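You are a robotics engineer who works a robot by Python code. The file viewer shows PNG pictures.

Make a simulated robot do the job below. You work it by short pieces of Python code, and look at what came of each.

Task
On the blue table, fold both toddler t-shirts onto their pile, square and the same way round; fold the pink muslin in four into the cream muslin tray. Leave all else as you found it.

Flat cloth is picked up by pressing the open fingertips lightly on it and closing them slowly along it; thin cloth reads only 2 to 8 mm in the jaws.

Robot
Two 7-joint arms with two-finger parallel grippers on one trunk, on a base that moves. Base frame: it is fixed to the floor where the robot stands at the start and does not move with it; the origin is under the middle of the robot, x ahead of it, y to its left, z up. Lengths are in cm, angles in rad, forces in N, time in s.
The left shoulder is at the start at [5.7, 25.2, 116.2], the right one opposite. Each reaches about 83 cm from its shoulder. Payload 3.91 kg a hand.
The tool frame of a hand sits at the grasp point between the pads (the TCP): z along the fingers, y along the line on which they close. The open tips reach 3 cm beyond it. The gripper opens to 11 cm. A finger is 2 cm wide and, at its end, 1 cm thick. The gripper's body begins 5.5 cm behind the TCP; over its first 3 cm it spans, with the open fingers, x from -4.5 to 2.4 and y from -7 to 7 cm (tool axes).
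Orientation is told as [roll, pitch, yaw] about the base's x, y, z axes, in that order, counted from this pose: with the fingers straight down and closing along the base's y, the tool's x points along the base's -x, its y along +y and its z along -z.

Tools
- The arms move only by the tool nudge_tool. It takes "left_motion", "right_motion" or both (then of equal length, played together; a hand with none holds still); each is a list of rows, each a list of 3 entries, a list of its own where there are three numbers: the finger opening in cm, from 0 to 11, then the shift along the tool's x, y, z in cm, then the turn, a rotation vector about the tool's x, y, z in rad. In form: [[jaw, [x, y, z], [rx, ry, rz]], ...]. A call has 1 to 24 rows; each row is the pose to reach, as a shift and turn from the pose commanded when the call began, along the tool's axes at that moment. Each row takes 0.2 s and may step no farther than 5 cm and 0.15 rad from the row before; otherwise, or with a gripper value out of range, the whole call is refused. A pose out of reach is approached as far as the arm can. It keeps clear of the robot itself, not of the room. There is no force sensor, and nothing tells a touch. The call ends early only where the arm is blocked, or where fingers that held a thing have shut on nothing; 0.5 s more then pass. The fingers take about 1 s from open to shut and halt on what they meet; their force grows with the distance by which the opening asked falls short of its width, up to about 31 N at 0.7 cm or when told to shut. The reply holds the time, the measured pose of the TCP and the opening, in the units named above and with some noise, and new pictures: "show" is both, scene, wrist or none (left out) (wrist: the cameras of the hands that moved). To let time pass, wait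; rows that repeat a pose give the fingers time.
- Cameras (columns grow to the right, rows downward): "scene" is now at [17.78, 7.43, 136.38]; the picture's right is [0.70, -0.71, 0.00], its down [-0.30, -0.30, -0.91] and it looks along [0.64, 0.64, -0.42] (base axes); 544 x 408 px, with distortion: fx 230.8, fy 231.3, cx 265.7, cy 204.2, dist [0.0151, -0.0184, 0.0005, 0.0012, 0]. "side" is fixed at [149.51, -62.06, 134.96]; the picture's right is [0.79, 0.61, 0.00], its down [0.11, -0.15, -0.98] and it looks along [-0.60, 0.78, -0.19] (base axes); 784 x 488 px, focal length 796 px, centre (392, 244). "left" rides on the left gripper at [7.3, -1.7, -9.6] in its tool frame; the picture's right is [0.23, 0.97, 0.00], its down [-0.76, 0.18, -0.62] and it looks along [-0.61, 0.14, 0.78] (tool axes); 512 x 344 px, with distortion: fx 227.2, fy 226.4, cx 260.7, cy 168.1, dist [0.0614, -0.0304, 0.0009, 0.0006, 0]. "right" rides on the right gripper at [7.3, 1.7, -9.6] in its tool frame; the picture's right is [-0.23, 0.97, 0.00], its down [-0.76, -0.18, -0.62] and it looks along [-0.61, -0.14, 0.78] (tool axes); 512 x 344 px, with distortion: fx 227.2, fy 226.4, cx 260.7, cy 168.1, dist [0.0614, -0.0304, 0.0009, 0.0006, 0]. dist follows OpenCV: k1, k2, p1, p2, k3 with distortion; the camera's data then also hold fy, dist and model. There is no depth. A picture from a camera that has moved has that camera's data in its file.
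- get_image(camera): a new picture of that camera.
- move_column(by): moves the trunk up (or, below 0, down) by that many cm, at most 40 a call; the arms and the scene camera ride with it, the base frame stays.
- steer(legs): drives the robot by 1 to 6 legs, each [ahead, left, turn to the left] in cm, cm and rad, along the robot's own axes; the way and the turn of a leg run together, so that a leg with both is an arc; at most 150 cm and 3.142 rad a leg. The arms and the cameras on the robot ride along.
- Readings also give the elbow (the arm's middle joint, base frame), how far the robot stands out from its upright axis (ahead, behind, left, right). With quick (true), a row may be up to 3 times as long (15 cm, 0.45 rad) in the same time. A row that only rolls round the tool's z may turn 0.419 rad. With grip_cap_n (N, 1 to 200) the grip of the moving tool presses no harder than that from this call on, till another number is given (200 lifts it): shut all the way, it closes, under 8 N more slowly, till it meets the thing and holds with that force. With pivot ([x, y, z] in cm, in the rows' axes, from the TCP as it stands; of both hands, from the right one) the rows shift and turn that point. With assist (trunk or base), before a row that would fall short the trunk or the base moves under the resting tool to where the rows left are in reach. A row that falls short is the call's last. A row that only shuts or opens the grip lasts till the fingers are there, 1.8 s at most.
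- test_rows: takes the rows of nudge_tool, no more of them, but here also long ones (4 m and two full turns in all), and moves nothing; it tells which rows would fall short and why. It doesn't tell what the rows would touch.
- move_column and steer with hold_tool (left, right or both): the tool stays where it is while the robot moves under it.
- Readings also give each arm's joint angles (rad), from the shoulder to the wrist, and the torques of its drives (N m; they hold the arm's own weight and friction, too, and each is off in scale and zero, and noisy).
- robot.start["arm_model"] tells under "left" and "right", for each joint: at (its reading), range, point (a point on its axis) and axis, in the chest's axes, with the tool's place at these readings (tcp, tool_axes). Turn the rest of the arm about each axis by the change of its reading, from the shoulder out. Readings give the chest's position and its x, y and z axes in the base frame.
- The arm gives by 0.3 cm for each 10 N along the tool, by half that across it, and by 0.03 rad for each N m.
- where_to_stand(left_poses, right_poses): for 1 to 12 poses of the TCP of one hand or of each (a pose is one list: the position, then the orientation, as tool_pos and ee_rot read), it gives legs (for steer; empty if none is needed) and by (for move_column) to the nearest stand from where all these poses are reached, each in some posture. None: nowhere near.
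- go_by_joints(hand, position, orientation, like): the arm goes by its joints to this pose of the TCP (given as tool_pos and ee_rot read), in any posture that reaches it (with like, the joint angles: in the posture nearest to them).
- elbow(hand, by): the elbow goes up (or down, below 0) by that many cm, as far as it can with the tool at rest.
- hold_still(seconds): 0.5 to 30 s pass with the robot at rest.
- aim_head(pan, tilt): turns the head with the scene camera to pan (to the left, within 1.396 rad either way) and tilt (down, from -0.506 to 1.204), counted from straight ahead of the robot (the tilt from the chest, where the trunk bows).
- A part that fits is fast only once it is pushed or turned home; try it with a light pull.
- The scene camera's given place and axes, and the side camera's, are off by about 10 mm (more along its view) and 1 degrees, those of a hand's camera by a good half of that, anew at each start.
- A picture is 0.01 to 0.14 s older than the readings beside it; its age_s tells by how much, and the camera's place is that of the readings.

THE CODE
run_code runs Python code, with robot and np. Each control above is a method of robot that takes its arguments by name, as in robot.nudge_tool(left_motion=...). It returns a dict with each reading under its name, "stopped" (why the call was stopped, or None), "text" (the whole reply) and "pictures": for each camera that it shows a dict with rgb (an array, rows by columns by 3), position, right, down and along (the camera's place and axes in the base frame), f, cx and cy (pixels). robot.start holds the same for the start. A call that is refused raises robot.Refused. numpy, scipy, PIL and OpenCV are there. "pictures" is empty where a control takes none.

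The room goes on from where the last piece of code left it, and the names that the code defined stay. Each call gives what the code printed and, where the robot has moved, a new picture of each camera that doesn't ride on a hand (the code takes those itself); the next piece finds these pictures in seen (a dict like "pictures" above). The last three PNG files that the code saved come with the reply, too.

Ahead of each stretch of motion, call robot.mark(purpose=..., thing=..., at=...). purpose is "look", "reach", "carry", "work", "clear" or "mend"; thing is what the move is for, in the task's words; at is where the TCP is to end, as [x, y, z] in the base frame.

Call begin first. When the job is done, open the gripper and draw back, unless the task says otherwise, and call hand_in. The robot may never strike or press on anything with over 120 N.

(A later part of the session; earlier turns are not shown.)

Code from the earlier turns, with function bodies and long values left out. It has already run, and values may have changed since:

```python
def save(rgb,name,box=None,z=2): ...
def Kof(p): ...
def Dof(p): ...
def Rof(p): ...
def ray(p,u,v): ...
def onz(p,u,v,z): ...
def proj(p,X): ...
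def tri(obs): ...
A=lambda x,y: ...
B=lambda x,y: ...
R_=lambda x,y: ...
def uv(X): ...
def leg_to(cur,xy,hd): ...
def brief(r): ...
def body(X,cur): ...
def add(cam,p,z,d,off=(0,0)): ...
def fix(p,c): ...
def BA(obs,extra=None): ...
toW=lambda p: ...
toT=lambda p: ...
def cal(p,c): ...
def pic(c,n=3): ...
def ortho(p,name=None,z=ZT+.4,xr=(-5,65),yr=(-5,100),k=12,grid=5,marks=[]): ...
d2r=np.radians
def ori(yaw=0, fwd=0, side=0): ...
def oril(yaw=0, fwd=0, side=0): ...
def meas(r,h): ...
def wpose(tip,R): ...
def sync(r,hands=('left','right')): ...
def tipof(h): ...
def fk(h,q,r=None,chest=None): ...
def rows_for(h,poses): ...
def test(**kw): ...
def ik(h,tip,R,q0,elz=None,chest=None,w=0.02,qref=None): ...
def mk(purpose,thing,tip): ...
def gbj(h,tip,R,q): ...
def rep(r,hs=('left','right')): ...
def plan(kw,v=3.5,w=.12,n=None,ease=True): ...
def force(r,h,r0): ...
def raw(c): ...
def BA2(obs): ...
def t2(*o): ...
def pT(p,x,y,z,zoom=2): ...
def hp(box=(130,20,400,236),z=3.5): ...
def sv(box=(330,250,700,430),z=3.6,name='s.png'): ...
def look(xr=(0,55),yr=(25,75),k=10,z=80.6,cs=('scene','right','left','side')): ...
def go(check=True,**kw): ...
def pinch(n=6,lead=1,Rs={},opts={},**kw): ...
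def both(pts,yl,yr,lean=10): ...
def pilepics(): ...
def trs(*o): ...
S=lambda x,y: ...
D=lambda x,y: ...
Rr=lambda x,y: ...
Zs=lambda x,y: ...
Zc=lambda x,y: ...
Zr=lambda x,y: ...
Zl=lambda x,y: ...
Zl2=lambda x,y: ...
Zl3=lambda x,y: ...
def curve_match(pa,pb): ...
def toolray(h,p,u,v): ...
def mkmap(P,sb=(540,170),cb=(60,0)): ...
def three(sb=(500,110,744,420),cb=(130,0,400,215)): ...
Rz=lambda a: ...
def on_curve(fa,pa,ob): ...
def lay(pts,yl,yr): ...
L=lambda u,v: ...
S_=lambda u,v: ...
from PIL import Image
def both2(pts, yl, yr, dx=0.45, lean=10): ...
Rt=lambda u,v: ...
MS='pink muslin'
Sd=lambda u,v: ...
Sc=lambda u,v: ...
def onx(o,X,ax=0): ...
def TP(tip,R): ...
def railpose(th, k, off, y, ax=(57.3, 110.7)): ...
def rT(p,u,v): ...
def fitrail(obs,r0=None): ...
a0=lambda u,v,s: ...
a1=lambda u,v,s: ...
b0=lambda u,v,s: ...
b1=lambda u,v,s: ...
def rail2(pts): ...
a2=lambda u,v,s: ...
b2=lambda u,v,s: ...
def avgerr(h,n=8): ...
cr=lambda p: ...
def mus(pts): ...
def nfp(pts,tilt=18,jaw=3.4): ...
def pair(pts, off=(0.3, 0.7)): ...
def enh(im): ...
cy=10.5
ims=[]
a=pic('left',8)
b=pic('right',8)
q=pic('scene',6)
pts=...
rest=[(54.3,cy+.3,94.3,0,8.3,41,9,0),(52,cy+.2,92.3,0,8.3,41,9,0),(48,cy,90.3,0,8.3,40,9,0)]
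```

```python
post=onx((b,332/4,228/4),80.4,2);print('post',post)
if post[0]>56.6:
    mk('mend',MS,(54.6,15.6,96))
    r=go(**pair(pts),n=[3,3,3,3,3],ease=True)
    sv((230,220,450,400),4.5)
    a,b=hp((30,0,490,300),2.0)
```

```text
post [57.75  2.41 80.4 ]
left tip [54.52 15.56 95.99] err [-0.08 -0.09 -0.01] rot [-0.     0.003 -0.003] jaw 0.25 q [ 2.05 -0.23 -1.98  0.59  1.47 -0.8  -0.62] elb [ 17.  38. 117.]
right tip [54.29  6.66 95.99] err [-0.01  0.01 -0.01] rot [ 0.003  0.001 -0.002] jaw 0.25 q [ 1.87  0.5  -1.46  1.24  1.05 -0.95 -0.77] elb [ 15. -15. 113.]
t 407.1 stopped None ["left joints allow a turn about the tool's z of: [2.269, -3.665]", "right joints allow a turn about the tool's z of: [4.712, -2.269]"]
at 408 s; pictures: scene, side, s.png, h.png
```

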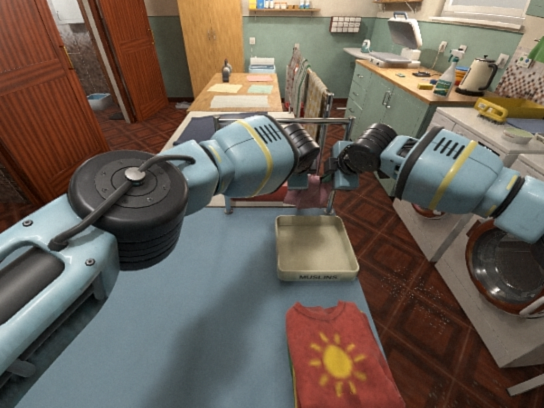

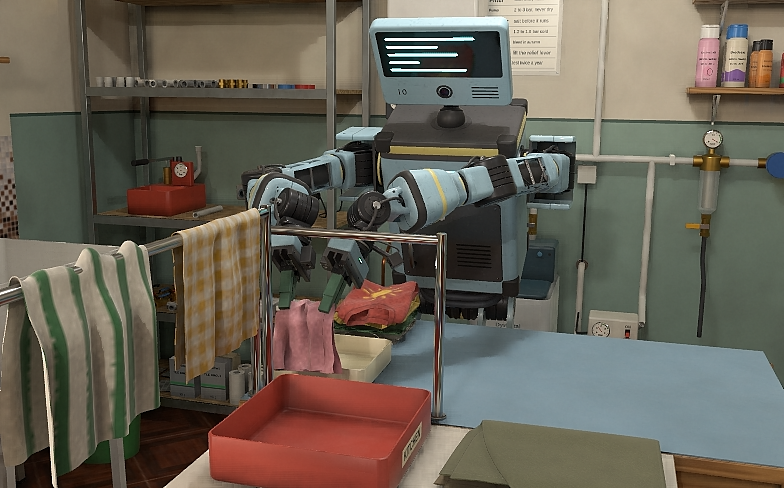

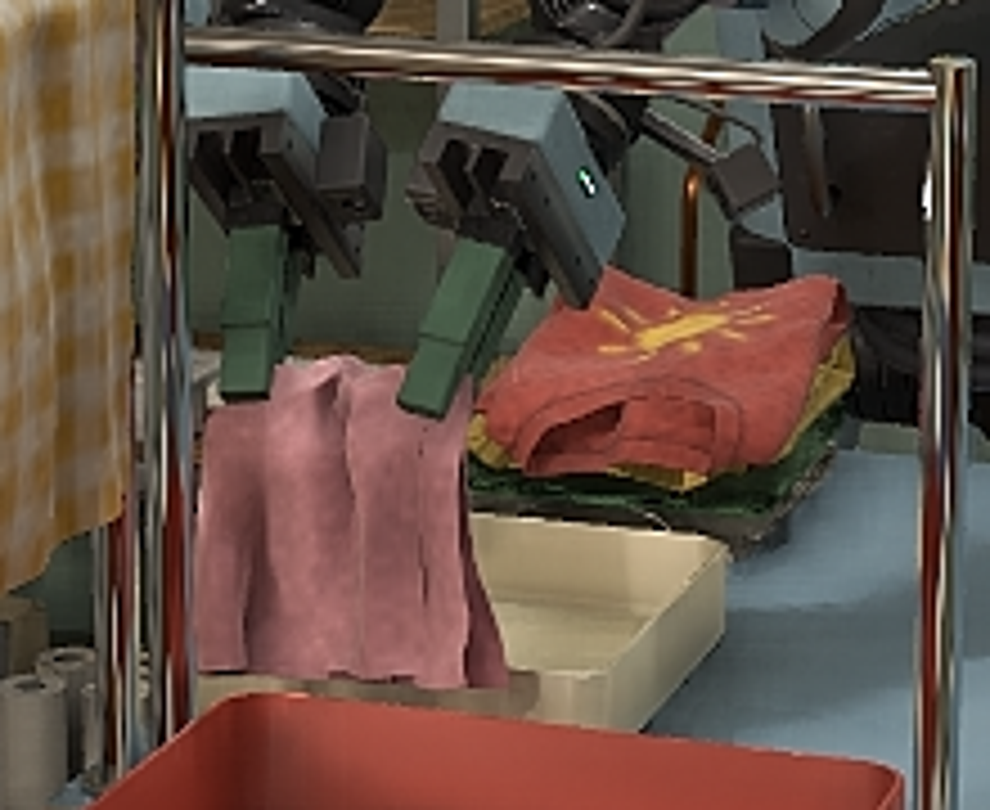

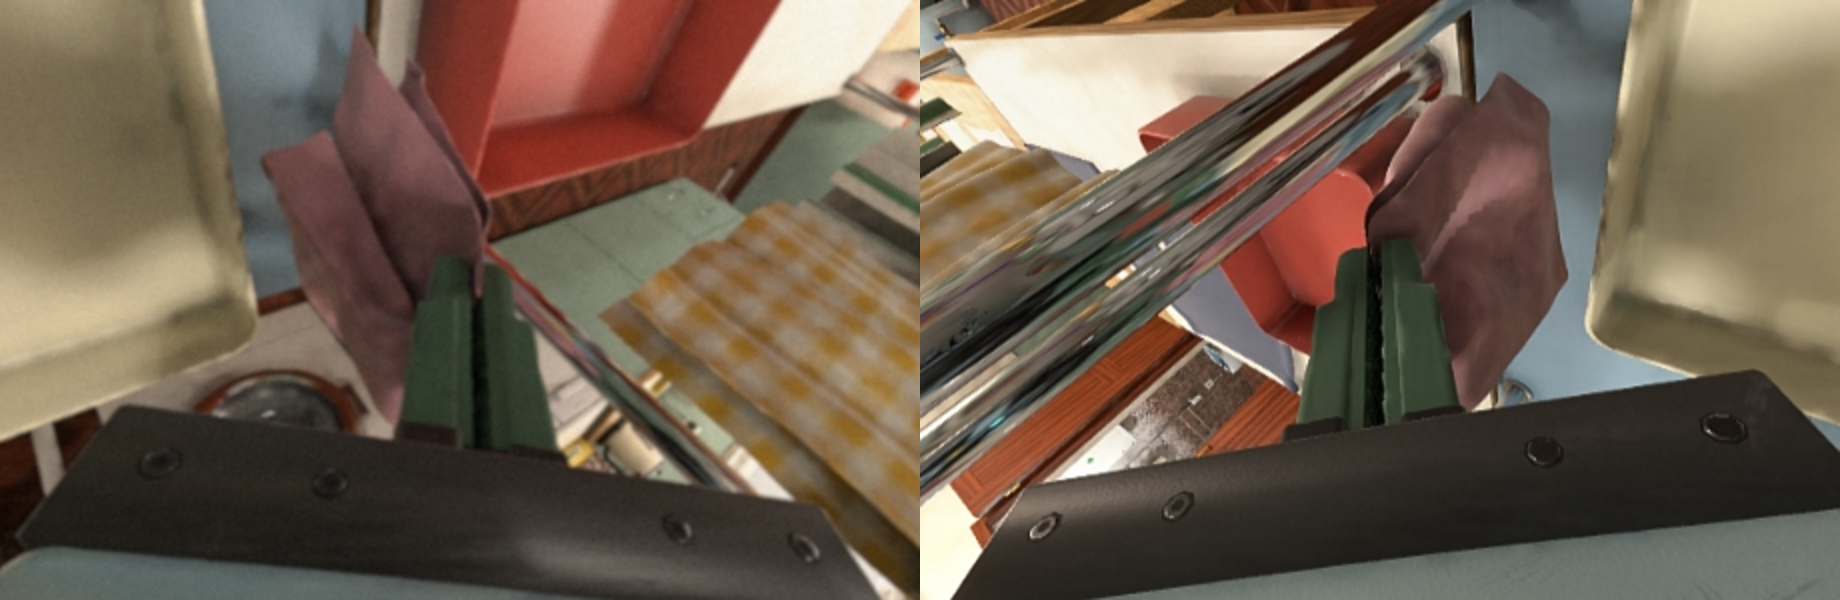

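```python
pts=[(54.0,cy+.3,94.0,0,8.3,41,9,0),(51.8,cy+.2,91.9,0,8.3,41,9,0),(48,cy+.1,89.9,0,8.3,41,9,0),(44.2,cy,88.7,0,8.3,40,9,0),(41.2,cy,87.3,0,8.3,38,9,0),(39.2,cy,85,0,8.3,35,9,0),(38.0,cy,82.7,0,8.3,31,9,0)]
mk('carry',MS,(38.3,15.35,82.7))
r=go(**pair(pts),n=[2,2,3,3,3,3,3],ease=False)
sv((260,260,450,400),5)
a,b=hp((60,0,460,300),2.3)
ims=[]
for c in (a,b):
    ortho(c,'t.png',z=80.8,xr=(28,54),yr=(-1,24),k=28,grid=2);ims.append(np.asarray(Image.open('t.png')))
Image.fromarray(np.concatenate(ims,1)).save('t.png')
```

```text
left tip [38.32 15.39 82.7 ] err [ 0.02  0.04 -0.  ] rot [-0.001 -0.003 -0.004] jaw 0.25 q [ 2.04 -0.05 -2.12  1.35  1.09 -0.86  0.11] elb [ 18.  44. 116.]
right tip [38.    6.34 82.67] err [ 0.   -0.01 -0.03] rot [ 0.002 -0.001  0.   ] jaw 0.25 q [ 1.66  0.75 -1.58  1.79  0.82 -1.02 -0.38] elb [ 10. -22. 107.]
t 412.3 stopped None ["left joints allow a turn about the tool's z of: [2.269, -3.84]", "right joints allow a turn about the tool's z of: [4.538, -3.316]"]
at 412 s; pictures: scene, side, s.png, h.png, t.png
```

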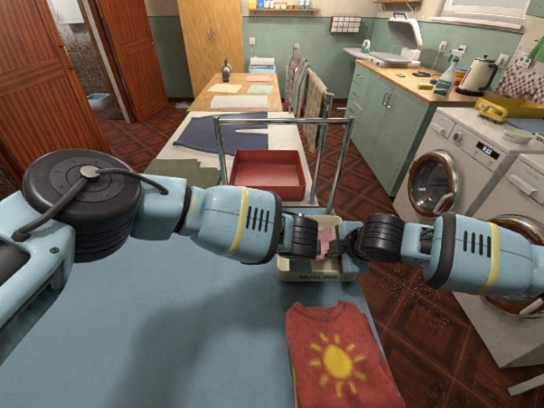

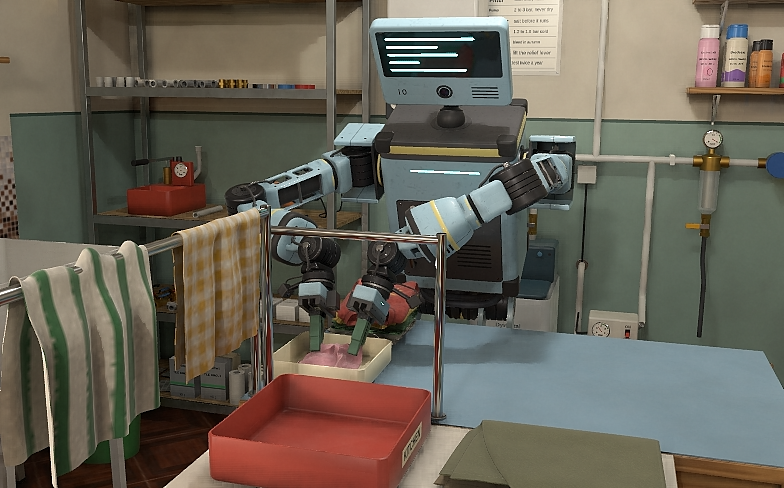

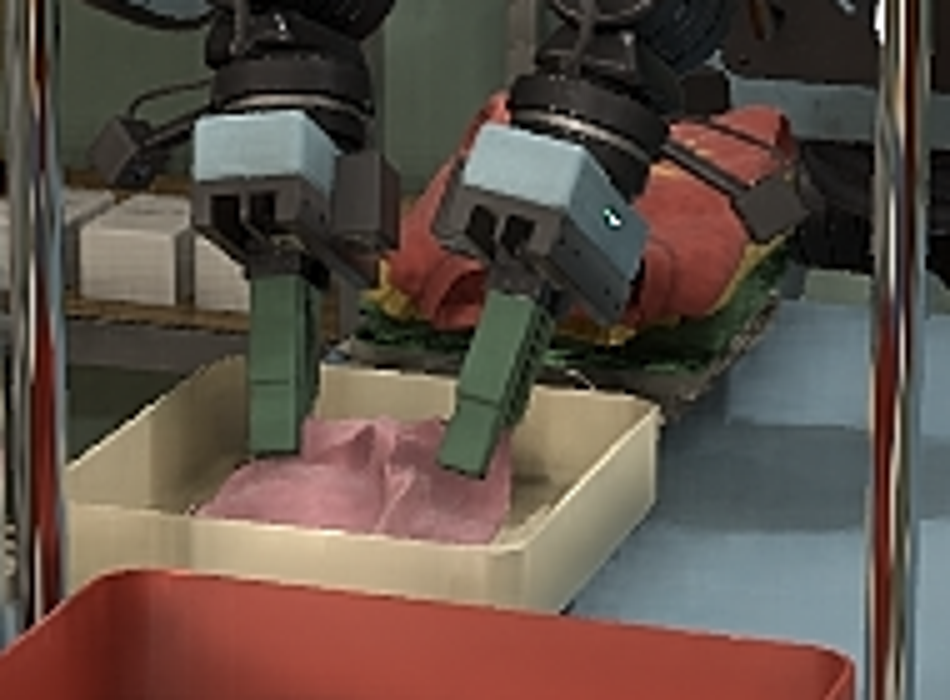

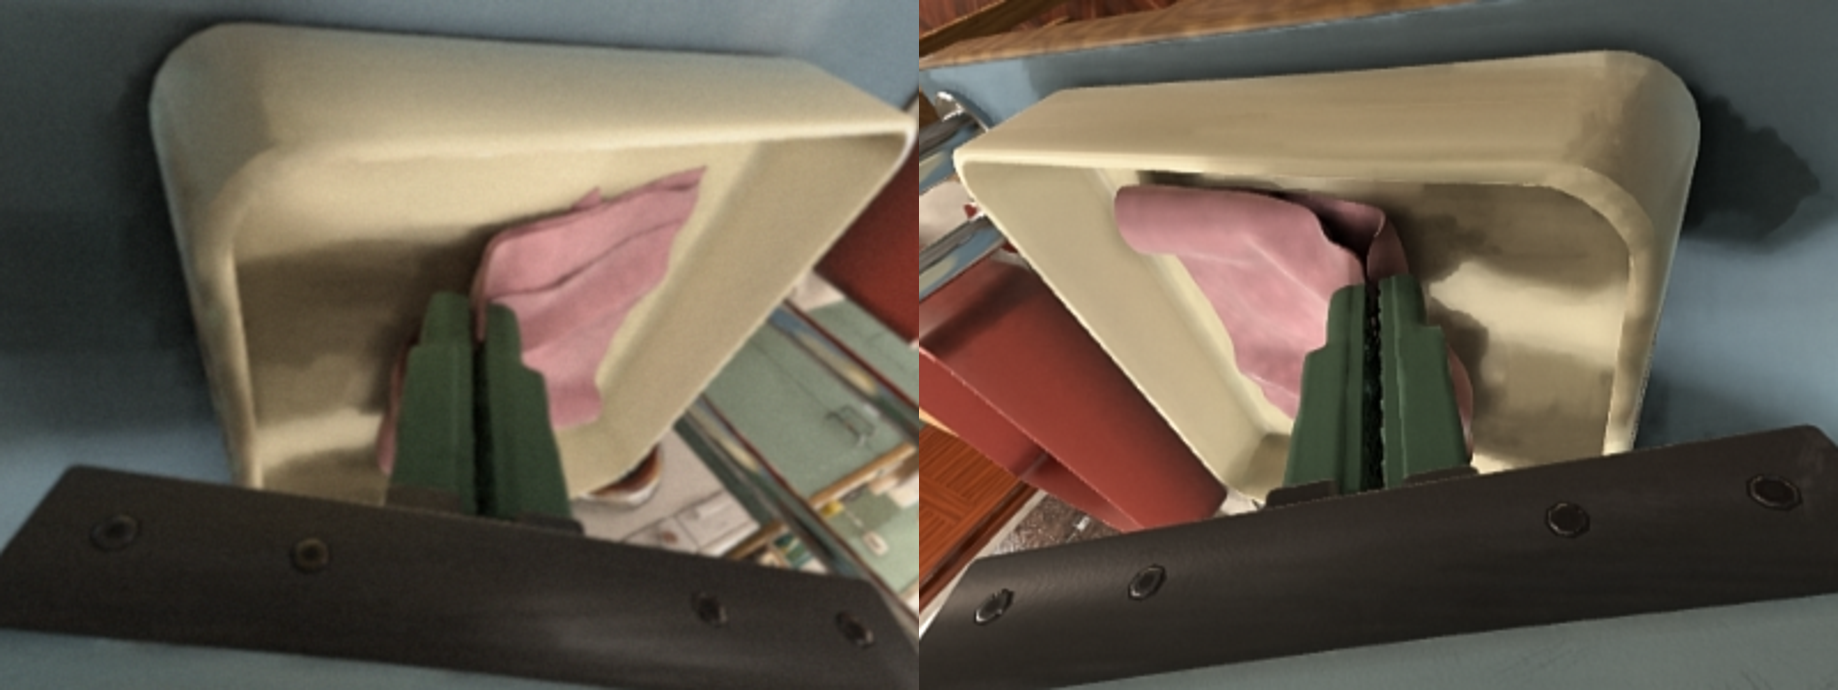

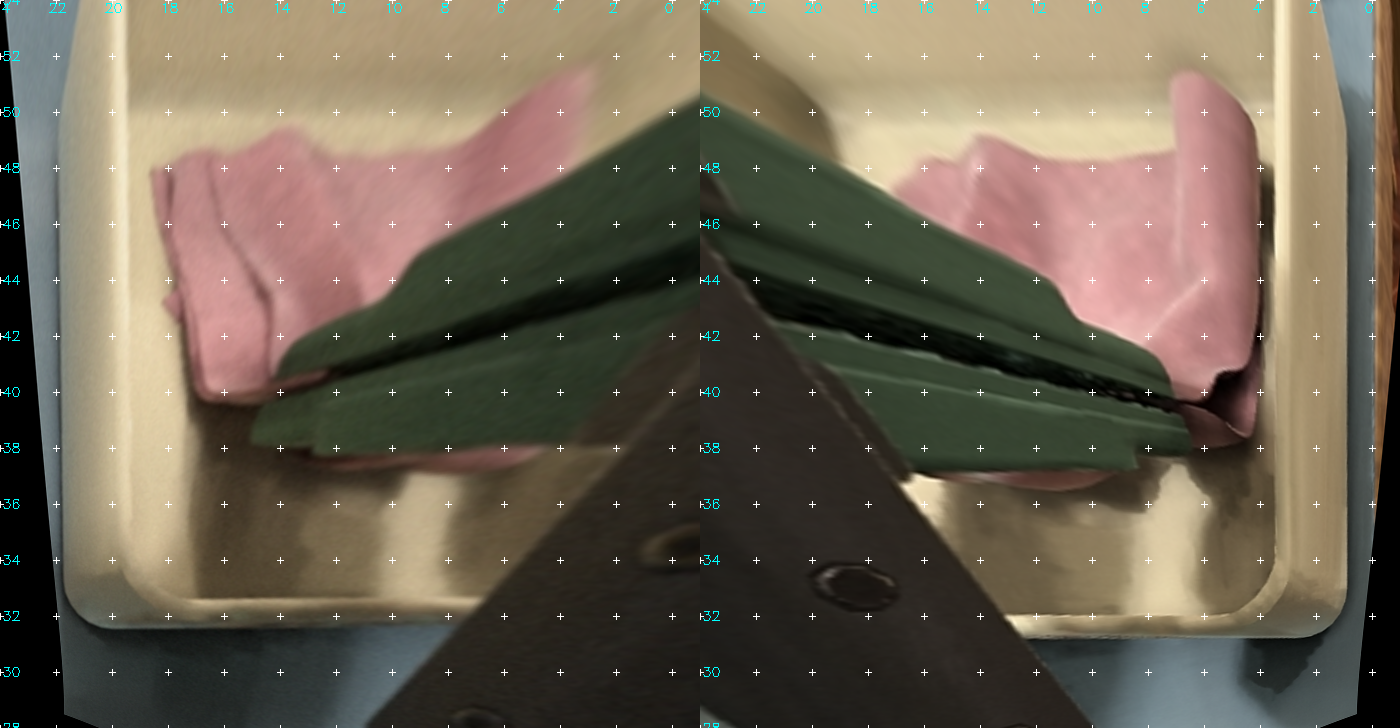

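```python
pts=[(37.8,cy,81.75,0,8.3,31,9,0),(38.5,cy,82.2,0,8.3,29,9,2.2),(37.2,cy,81.9,0,8.3,15,9,2.2),(35.8,cy,81.5,0,8.3,1,9,2.2)]
mk('carry',MS,(36.1,15.35,81.5))
r=go(**pair(pts),n=[2,3,3,3],ease=False)
sv((260,260,450,400),5)
a,b=hp((60,0,460,300),2.3)
ims=[]
for c in (a,b):
    ortho(c,'t.png',z=80.8,xr=(28,54),yr=(-1,24),k=28,grid=2);ims.append(np.asarray(Image.open('t.png')))
Image.fromarray(np.concatenate(ims,1)).save('t.png')
```

```text
left tip [36.12 15.31 81.52] err [ 0.02 -0.04  0.02] rot [-0.005 -0.001  0.002] jaw 2.24 q [ 1.89 -0.11 -1.88  0.89  1.76 -1.13 -0.59] elb [ 17.  42. 112.]
right tip [35.84  6.35 81.5 ] err [ 0.04 -0.   -0.  ] rot [ 0.003 -0.003  0.002] jaw 2.24 q [ 1.73  0.59 -1.55  1.42  1.46 -1.28 -0.75] elb [ 13. -18. 108.]
t 415.0 stopped None ["left joints allow a turn about the tool's z of: [2.269, -3.665]", "right joints allow a turn about the tool's z of: [3.665, -2.269]"]
at 415 s; pictures: scene, side, s.png, h.png, t.png
```

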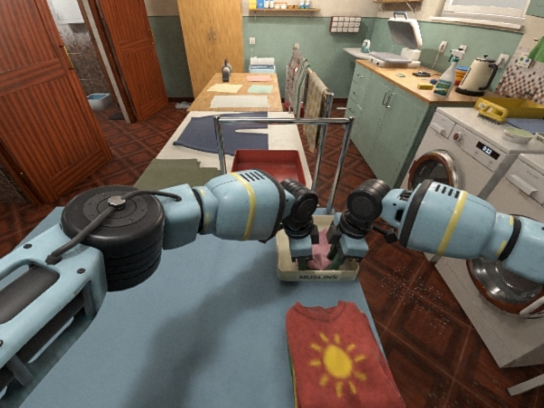

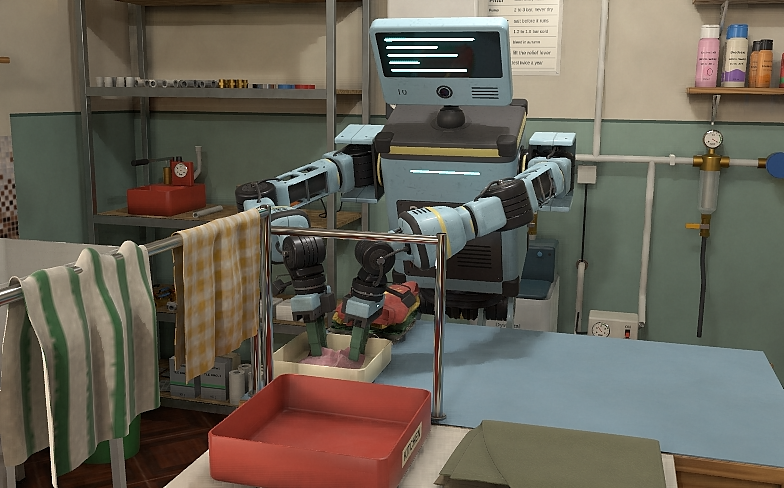

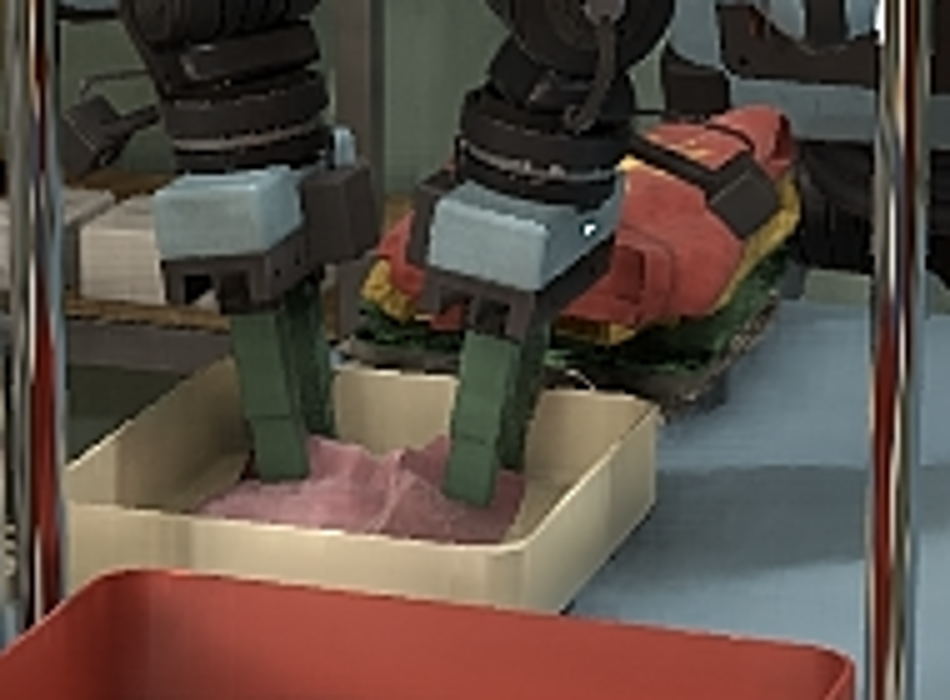

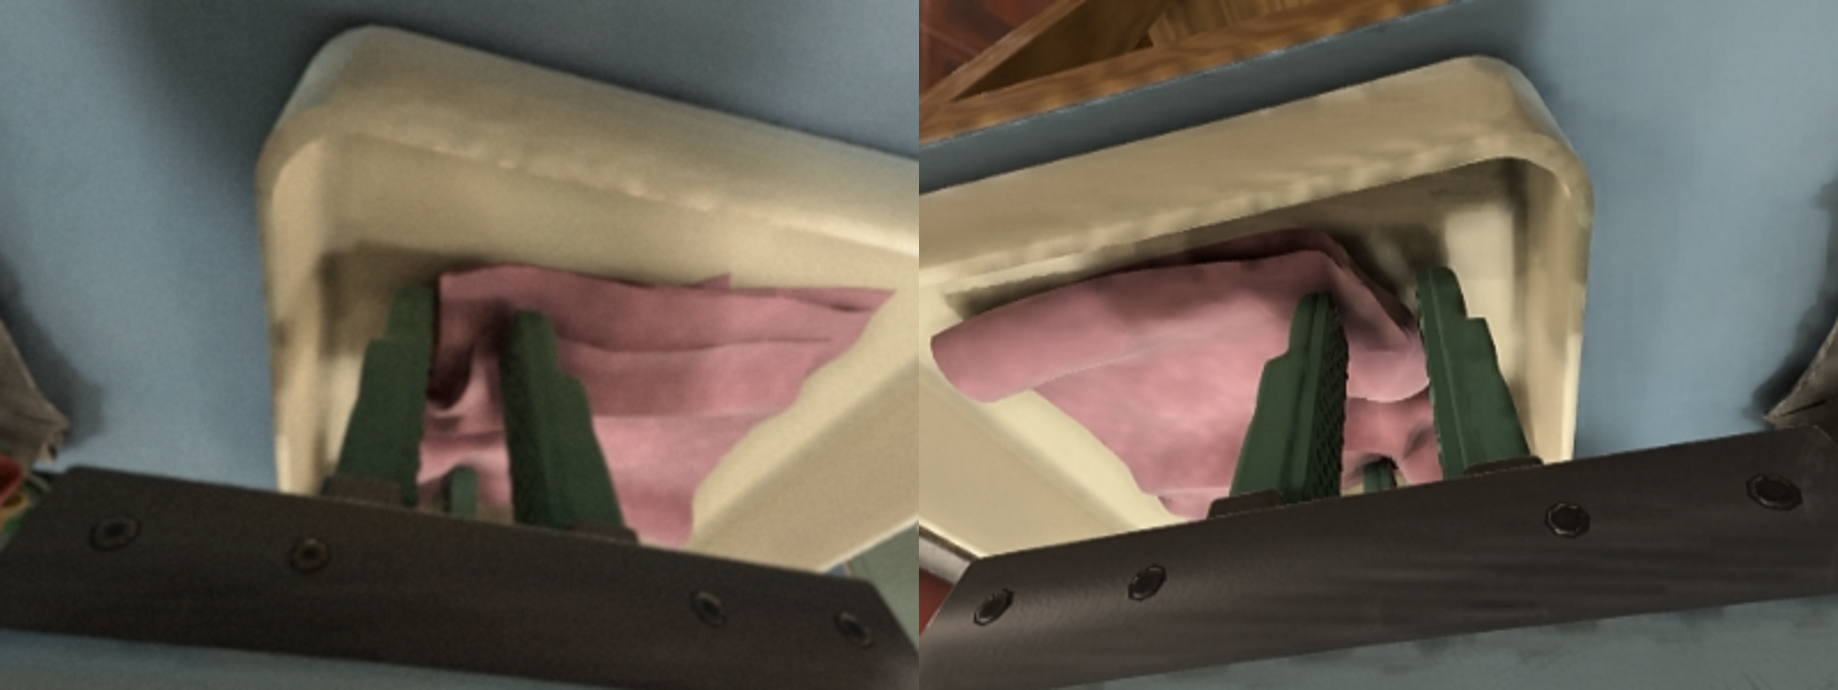

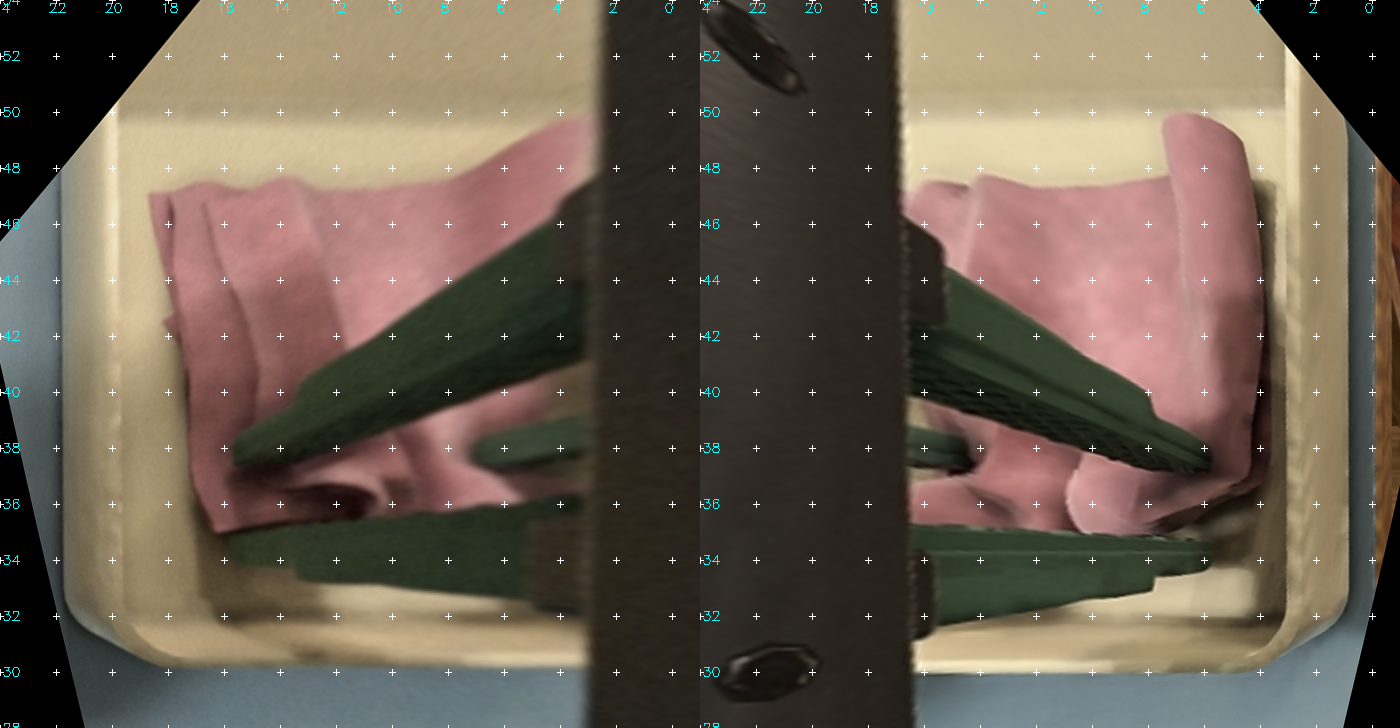

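```python
mk('clear',MS,(39,17.6,87))
r=go(left=[((35.9,15.4,84.2),oril(-90,9,1),2.4),((37.2,16.4,86.4),oril(-90,6,0),3.6),((39,17.6,87),oril(-90,3,0),5.0)],
     right=[((35.6,6.3,84.2),oril(90,9,-1),2.4),((36.5,5.5,87.8),oril(90,9,-3),3.6),((38,4.5,90),oril(90,9,-5),5.0)],n=[2,2,2],ease=False)
sv((260,260,450,400),5)
a,b=hp((60,0,460,300),2.3)
ims=[]
for c in (a,b):
    ortho(c,'t.png',z=80.8,xr=(28,54),yr=(-1,24),k=28,grid=2);ims.append(np.asarray(Image.open('t.png')))
Image.fromarray(np.concatenate(ims,1)).save('t.png')
```

```text
left tip [39.03 17.63 87.  ] err [0.03 0.03 0.  ] rot [0.001 0.002 0.002] jaw 5.01 q [ 1.96 -0.18 -1.84  0.69  1.79 -1.34 -0.72] elb [ 17.  40. 114.]
right tip [38.01  4.55 90.01] err [0.01 0.05 0.01] rot [ 0.005 -0.003  0.004] jaw 4.98 q [ 1.86  0.65 -1.5   1.47  1.51 -1.38 -0.77] elb [ 13. -19. 112.]
t 416.6 stopped None ["left joints allow a turn about the tool's z of: [2.269, -3.665]", "right joints allow a turn about the tool's z of: [3.665, -2.094]"]
at 417 s; pictures: scene, side, s.png, h.png, t.png
```

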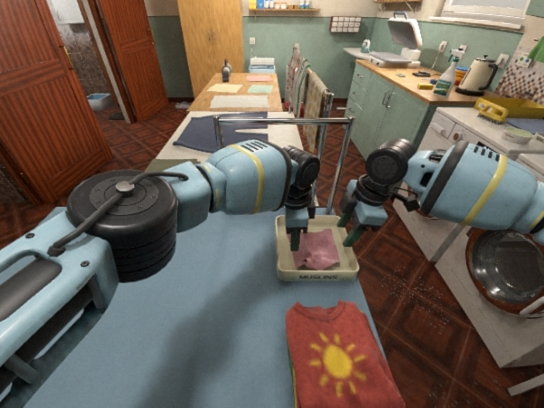

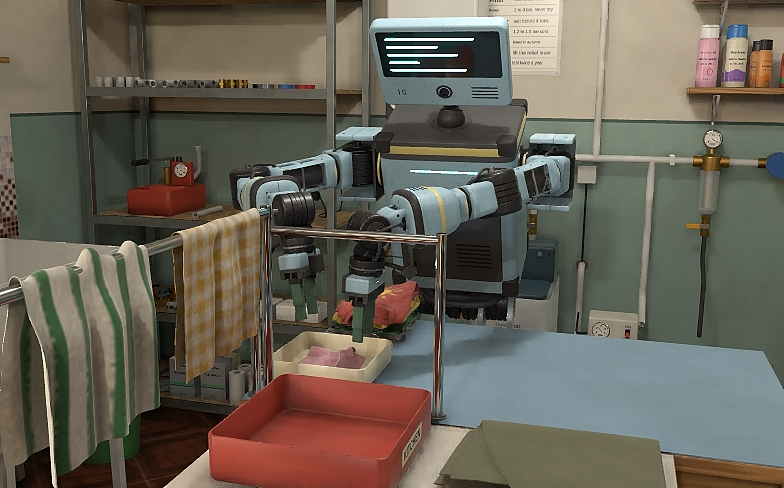

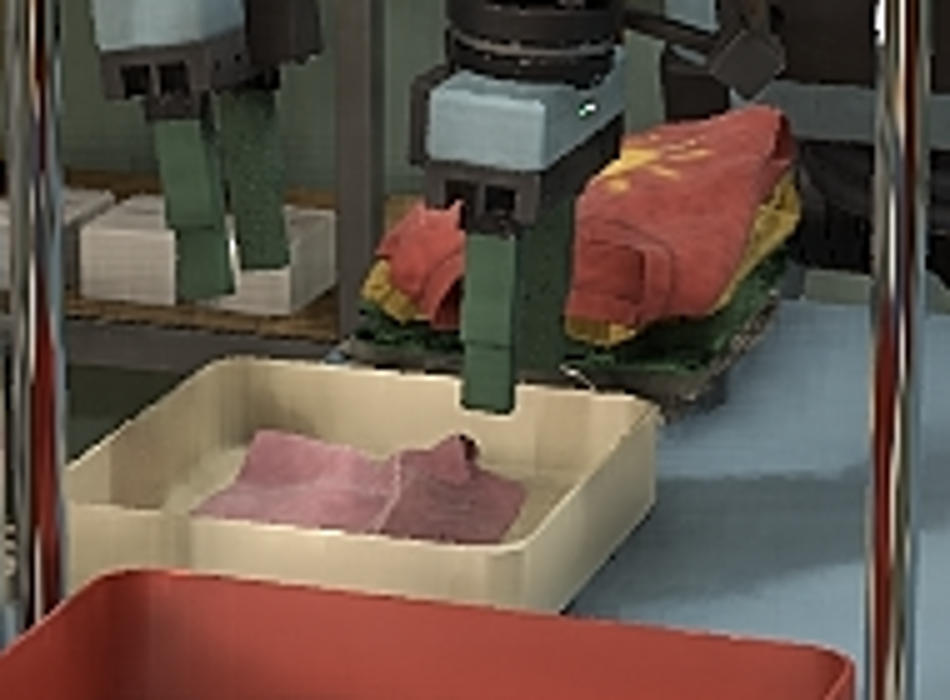

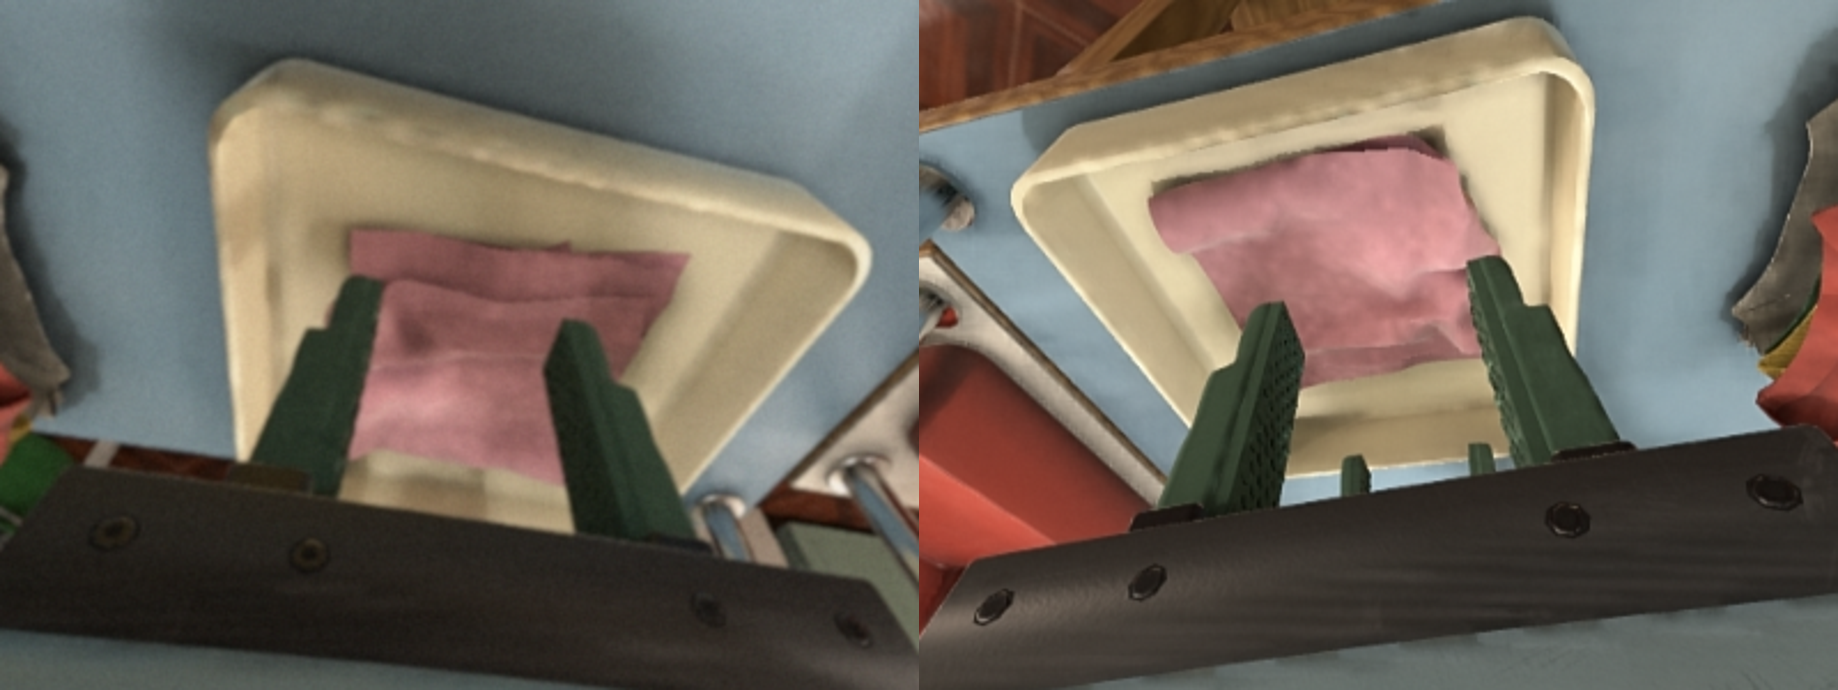

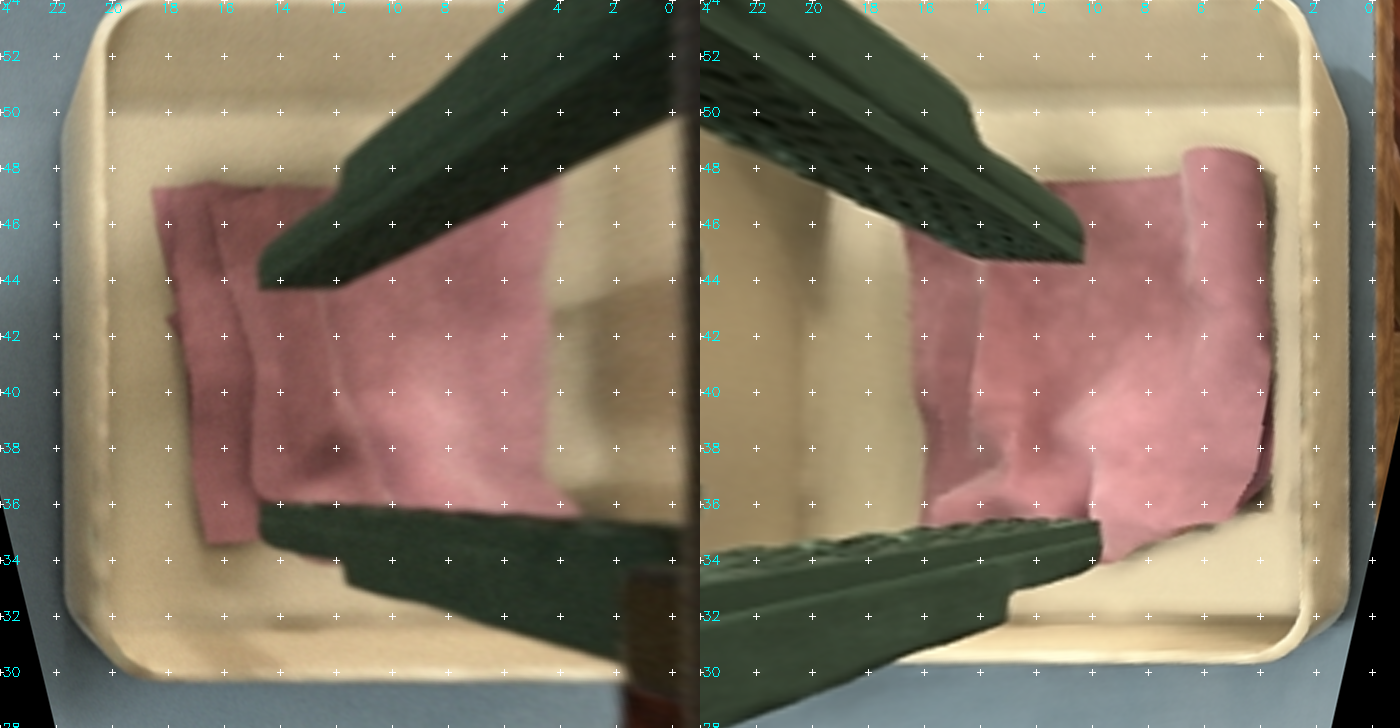

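```python
a=pic('left',10)
ortho(a,'t.png',z=80.5,xr=(32,51),yr=(11,23),k=60,grid=1)
q=pic('scene',6);ortho(q,'u.png',z=81,xr=(28,54),yr=(-1,24),k=34,grid=2)
print(toT(a['position']))
```

```text
[37.124 26.056 99.321]
at 417 s; pictures: t.png, u.png
```

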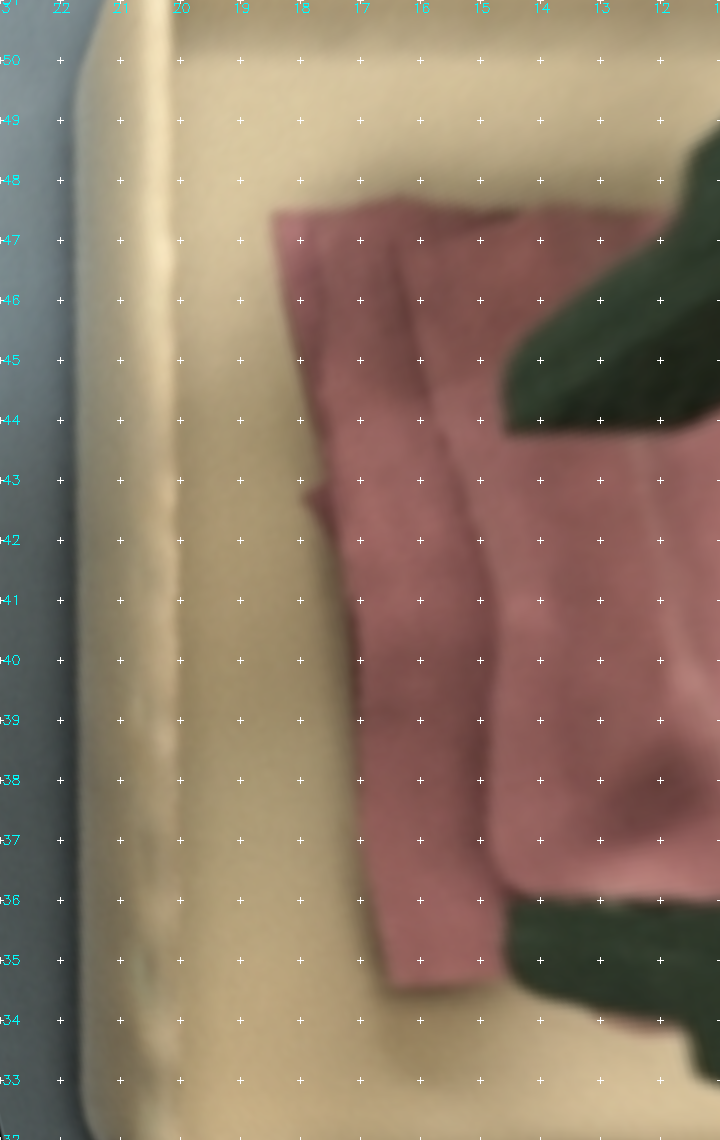

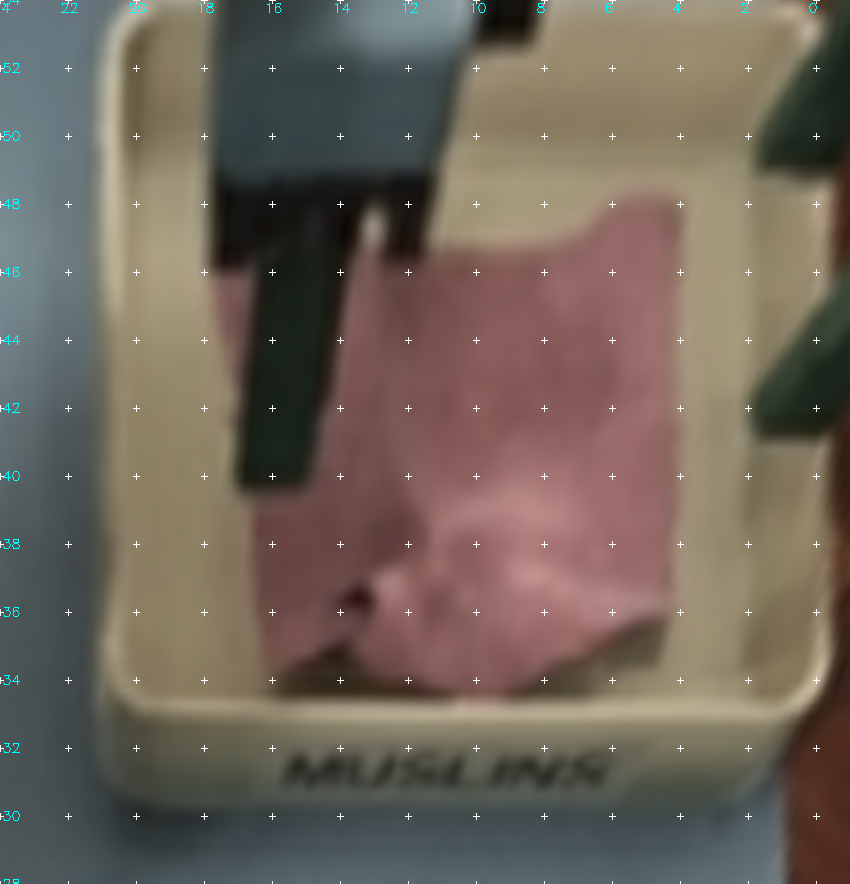

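```python
def pp(z,jaw,yaw,near=(36.3,17.25),tilt=-1.2,lean=0):
    d=np.array([np.cos(d2r(yaw)),np.sin(d2r(yaw))]);c=np.array(near)+d*(jaw/2+.5)
    return ((c[0],c[1],z),oril(-90+yaw,lean,tilt),jaw)
seq=[pp(83,5.5,18),pp(80.9,5.5,18),pp(80.8,5.5,12),pp(80.3,5.5,12),pp(80.3,9.3,12)]
go(left=seq,n=[3,3,2,2,5],dry=True)
go(left=seq[:-1],n=[3,3,2,2],dry=True)
```

```text
15 rows: left hand would fall short: row 4, 5, 6, 7, 8, 9, 10, 11, 12, 13, 14, 15 (row 4: the arm would meet the robot's body; short by 0.4 cm and 0.017 rad; the last pose is in reach with the trunk moved by -10.0 cm; with assist the robot looks for a place from which the rows are in reach)
10 rows: left hand would fall short: row 4, 5, 6, 7, 8, 9, 10 (row 4: the arm would meet the robot's body; short by 0.5 cm and 0.017 rad; the last pose is in reach with the trunk moved by -5.0 cm; with assist the robot looks for a place from which the rows are in reach)
at 417 s; pictures: scene, side
```

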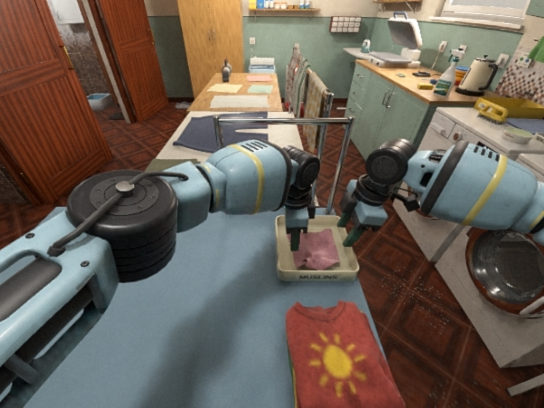

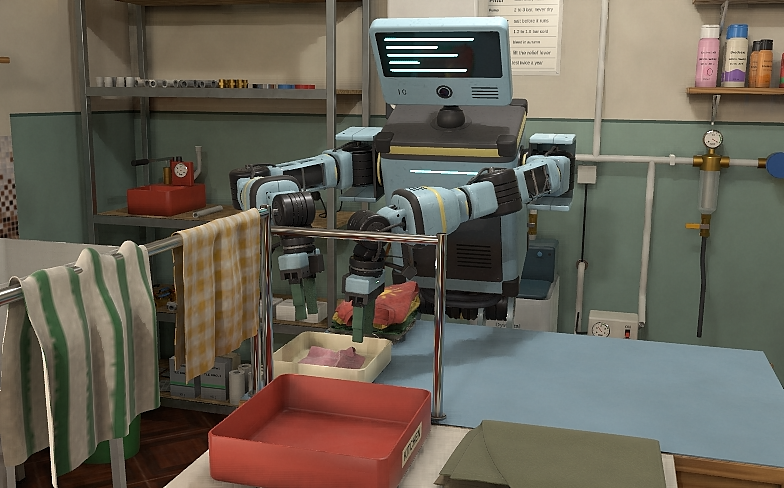

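```python
mk('mend',MS,(39.4,18.2,81.3))
r=robot.move_column(by=-10,hold_tool='both');rep(r);sync(r,['left','right'])
print([l for l in r['text'].split('\n') if 'stand' in l or 'chest' in l or 'trunk' in l])
go(left=seq,n=[3,3,2,2,5],dry=True)
r=go(left=[pp(83.5,5.5,18),pp(81.4,5.5,18)],n=[3,3],ease=False)
a=pic('left',6);save(a['rgb'],'a.png',(140,40,420,240),5)
ortho(a,'t.png',z=80.5,xr=(32,51),yr=(11,23),k=50,grid=1)
```

```text
left tip [39.05 17.58 87.08] err [ 0.05 -0.02  0.08] rot [-0.001 -0.     0.001] jaw 5.01 q [ 2.3  -0.1  -1.78  0.9   1.87 -1.45 -0.6 ] elb [ 19.  42. 111.]
right tip [37.98  4.56 90.03] err [-0.02  0.06  0.03] rot [ 0.005 -0.003  0.002] jaw 4.98 q [ 2.13  0.68 -1.39  1.57  1.6  -1.57 -0.7 ] elb [ 15. -20. 106.]
t 418.7 stopped None []
['trunk travel left (down, up): [-32.3, 19.1]', 'stands out: [65.0, 31.0, 31.0, 51.0]', 'chest position: [36.31, 106.93, 107.11]', 'chest axes: [[0.3187, -0.7823, -0.5352], [0.9261, 0.3772, 0.0], [0.2019, -0.4956, 0.8448]]']
15 rows: every row is in reach
left tip [39.4  18.34 81.3 ] err [ 0.01  0.09 -0.1 ] rot [ 0.004 -0.002 -0.002] jaw 5.52 q [ 2.2  -0.14 -1.83  0.82  1.82 -1.43 -0.32] elb [ 19.  41. 107.]
t 420.3 stopped None ["left joints allow a turn about the tool's z of: [2.618, -3.316]"]
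at 420 s; pictures: scene, side, a.png, t.png
```

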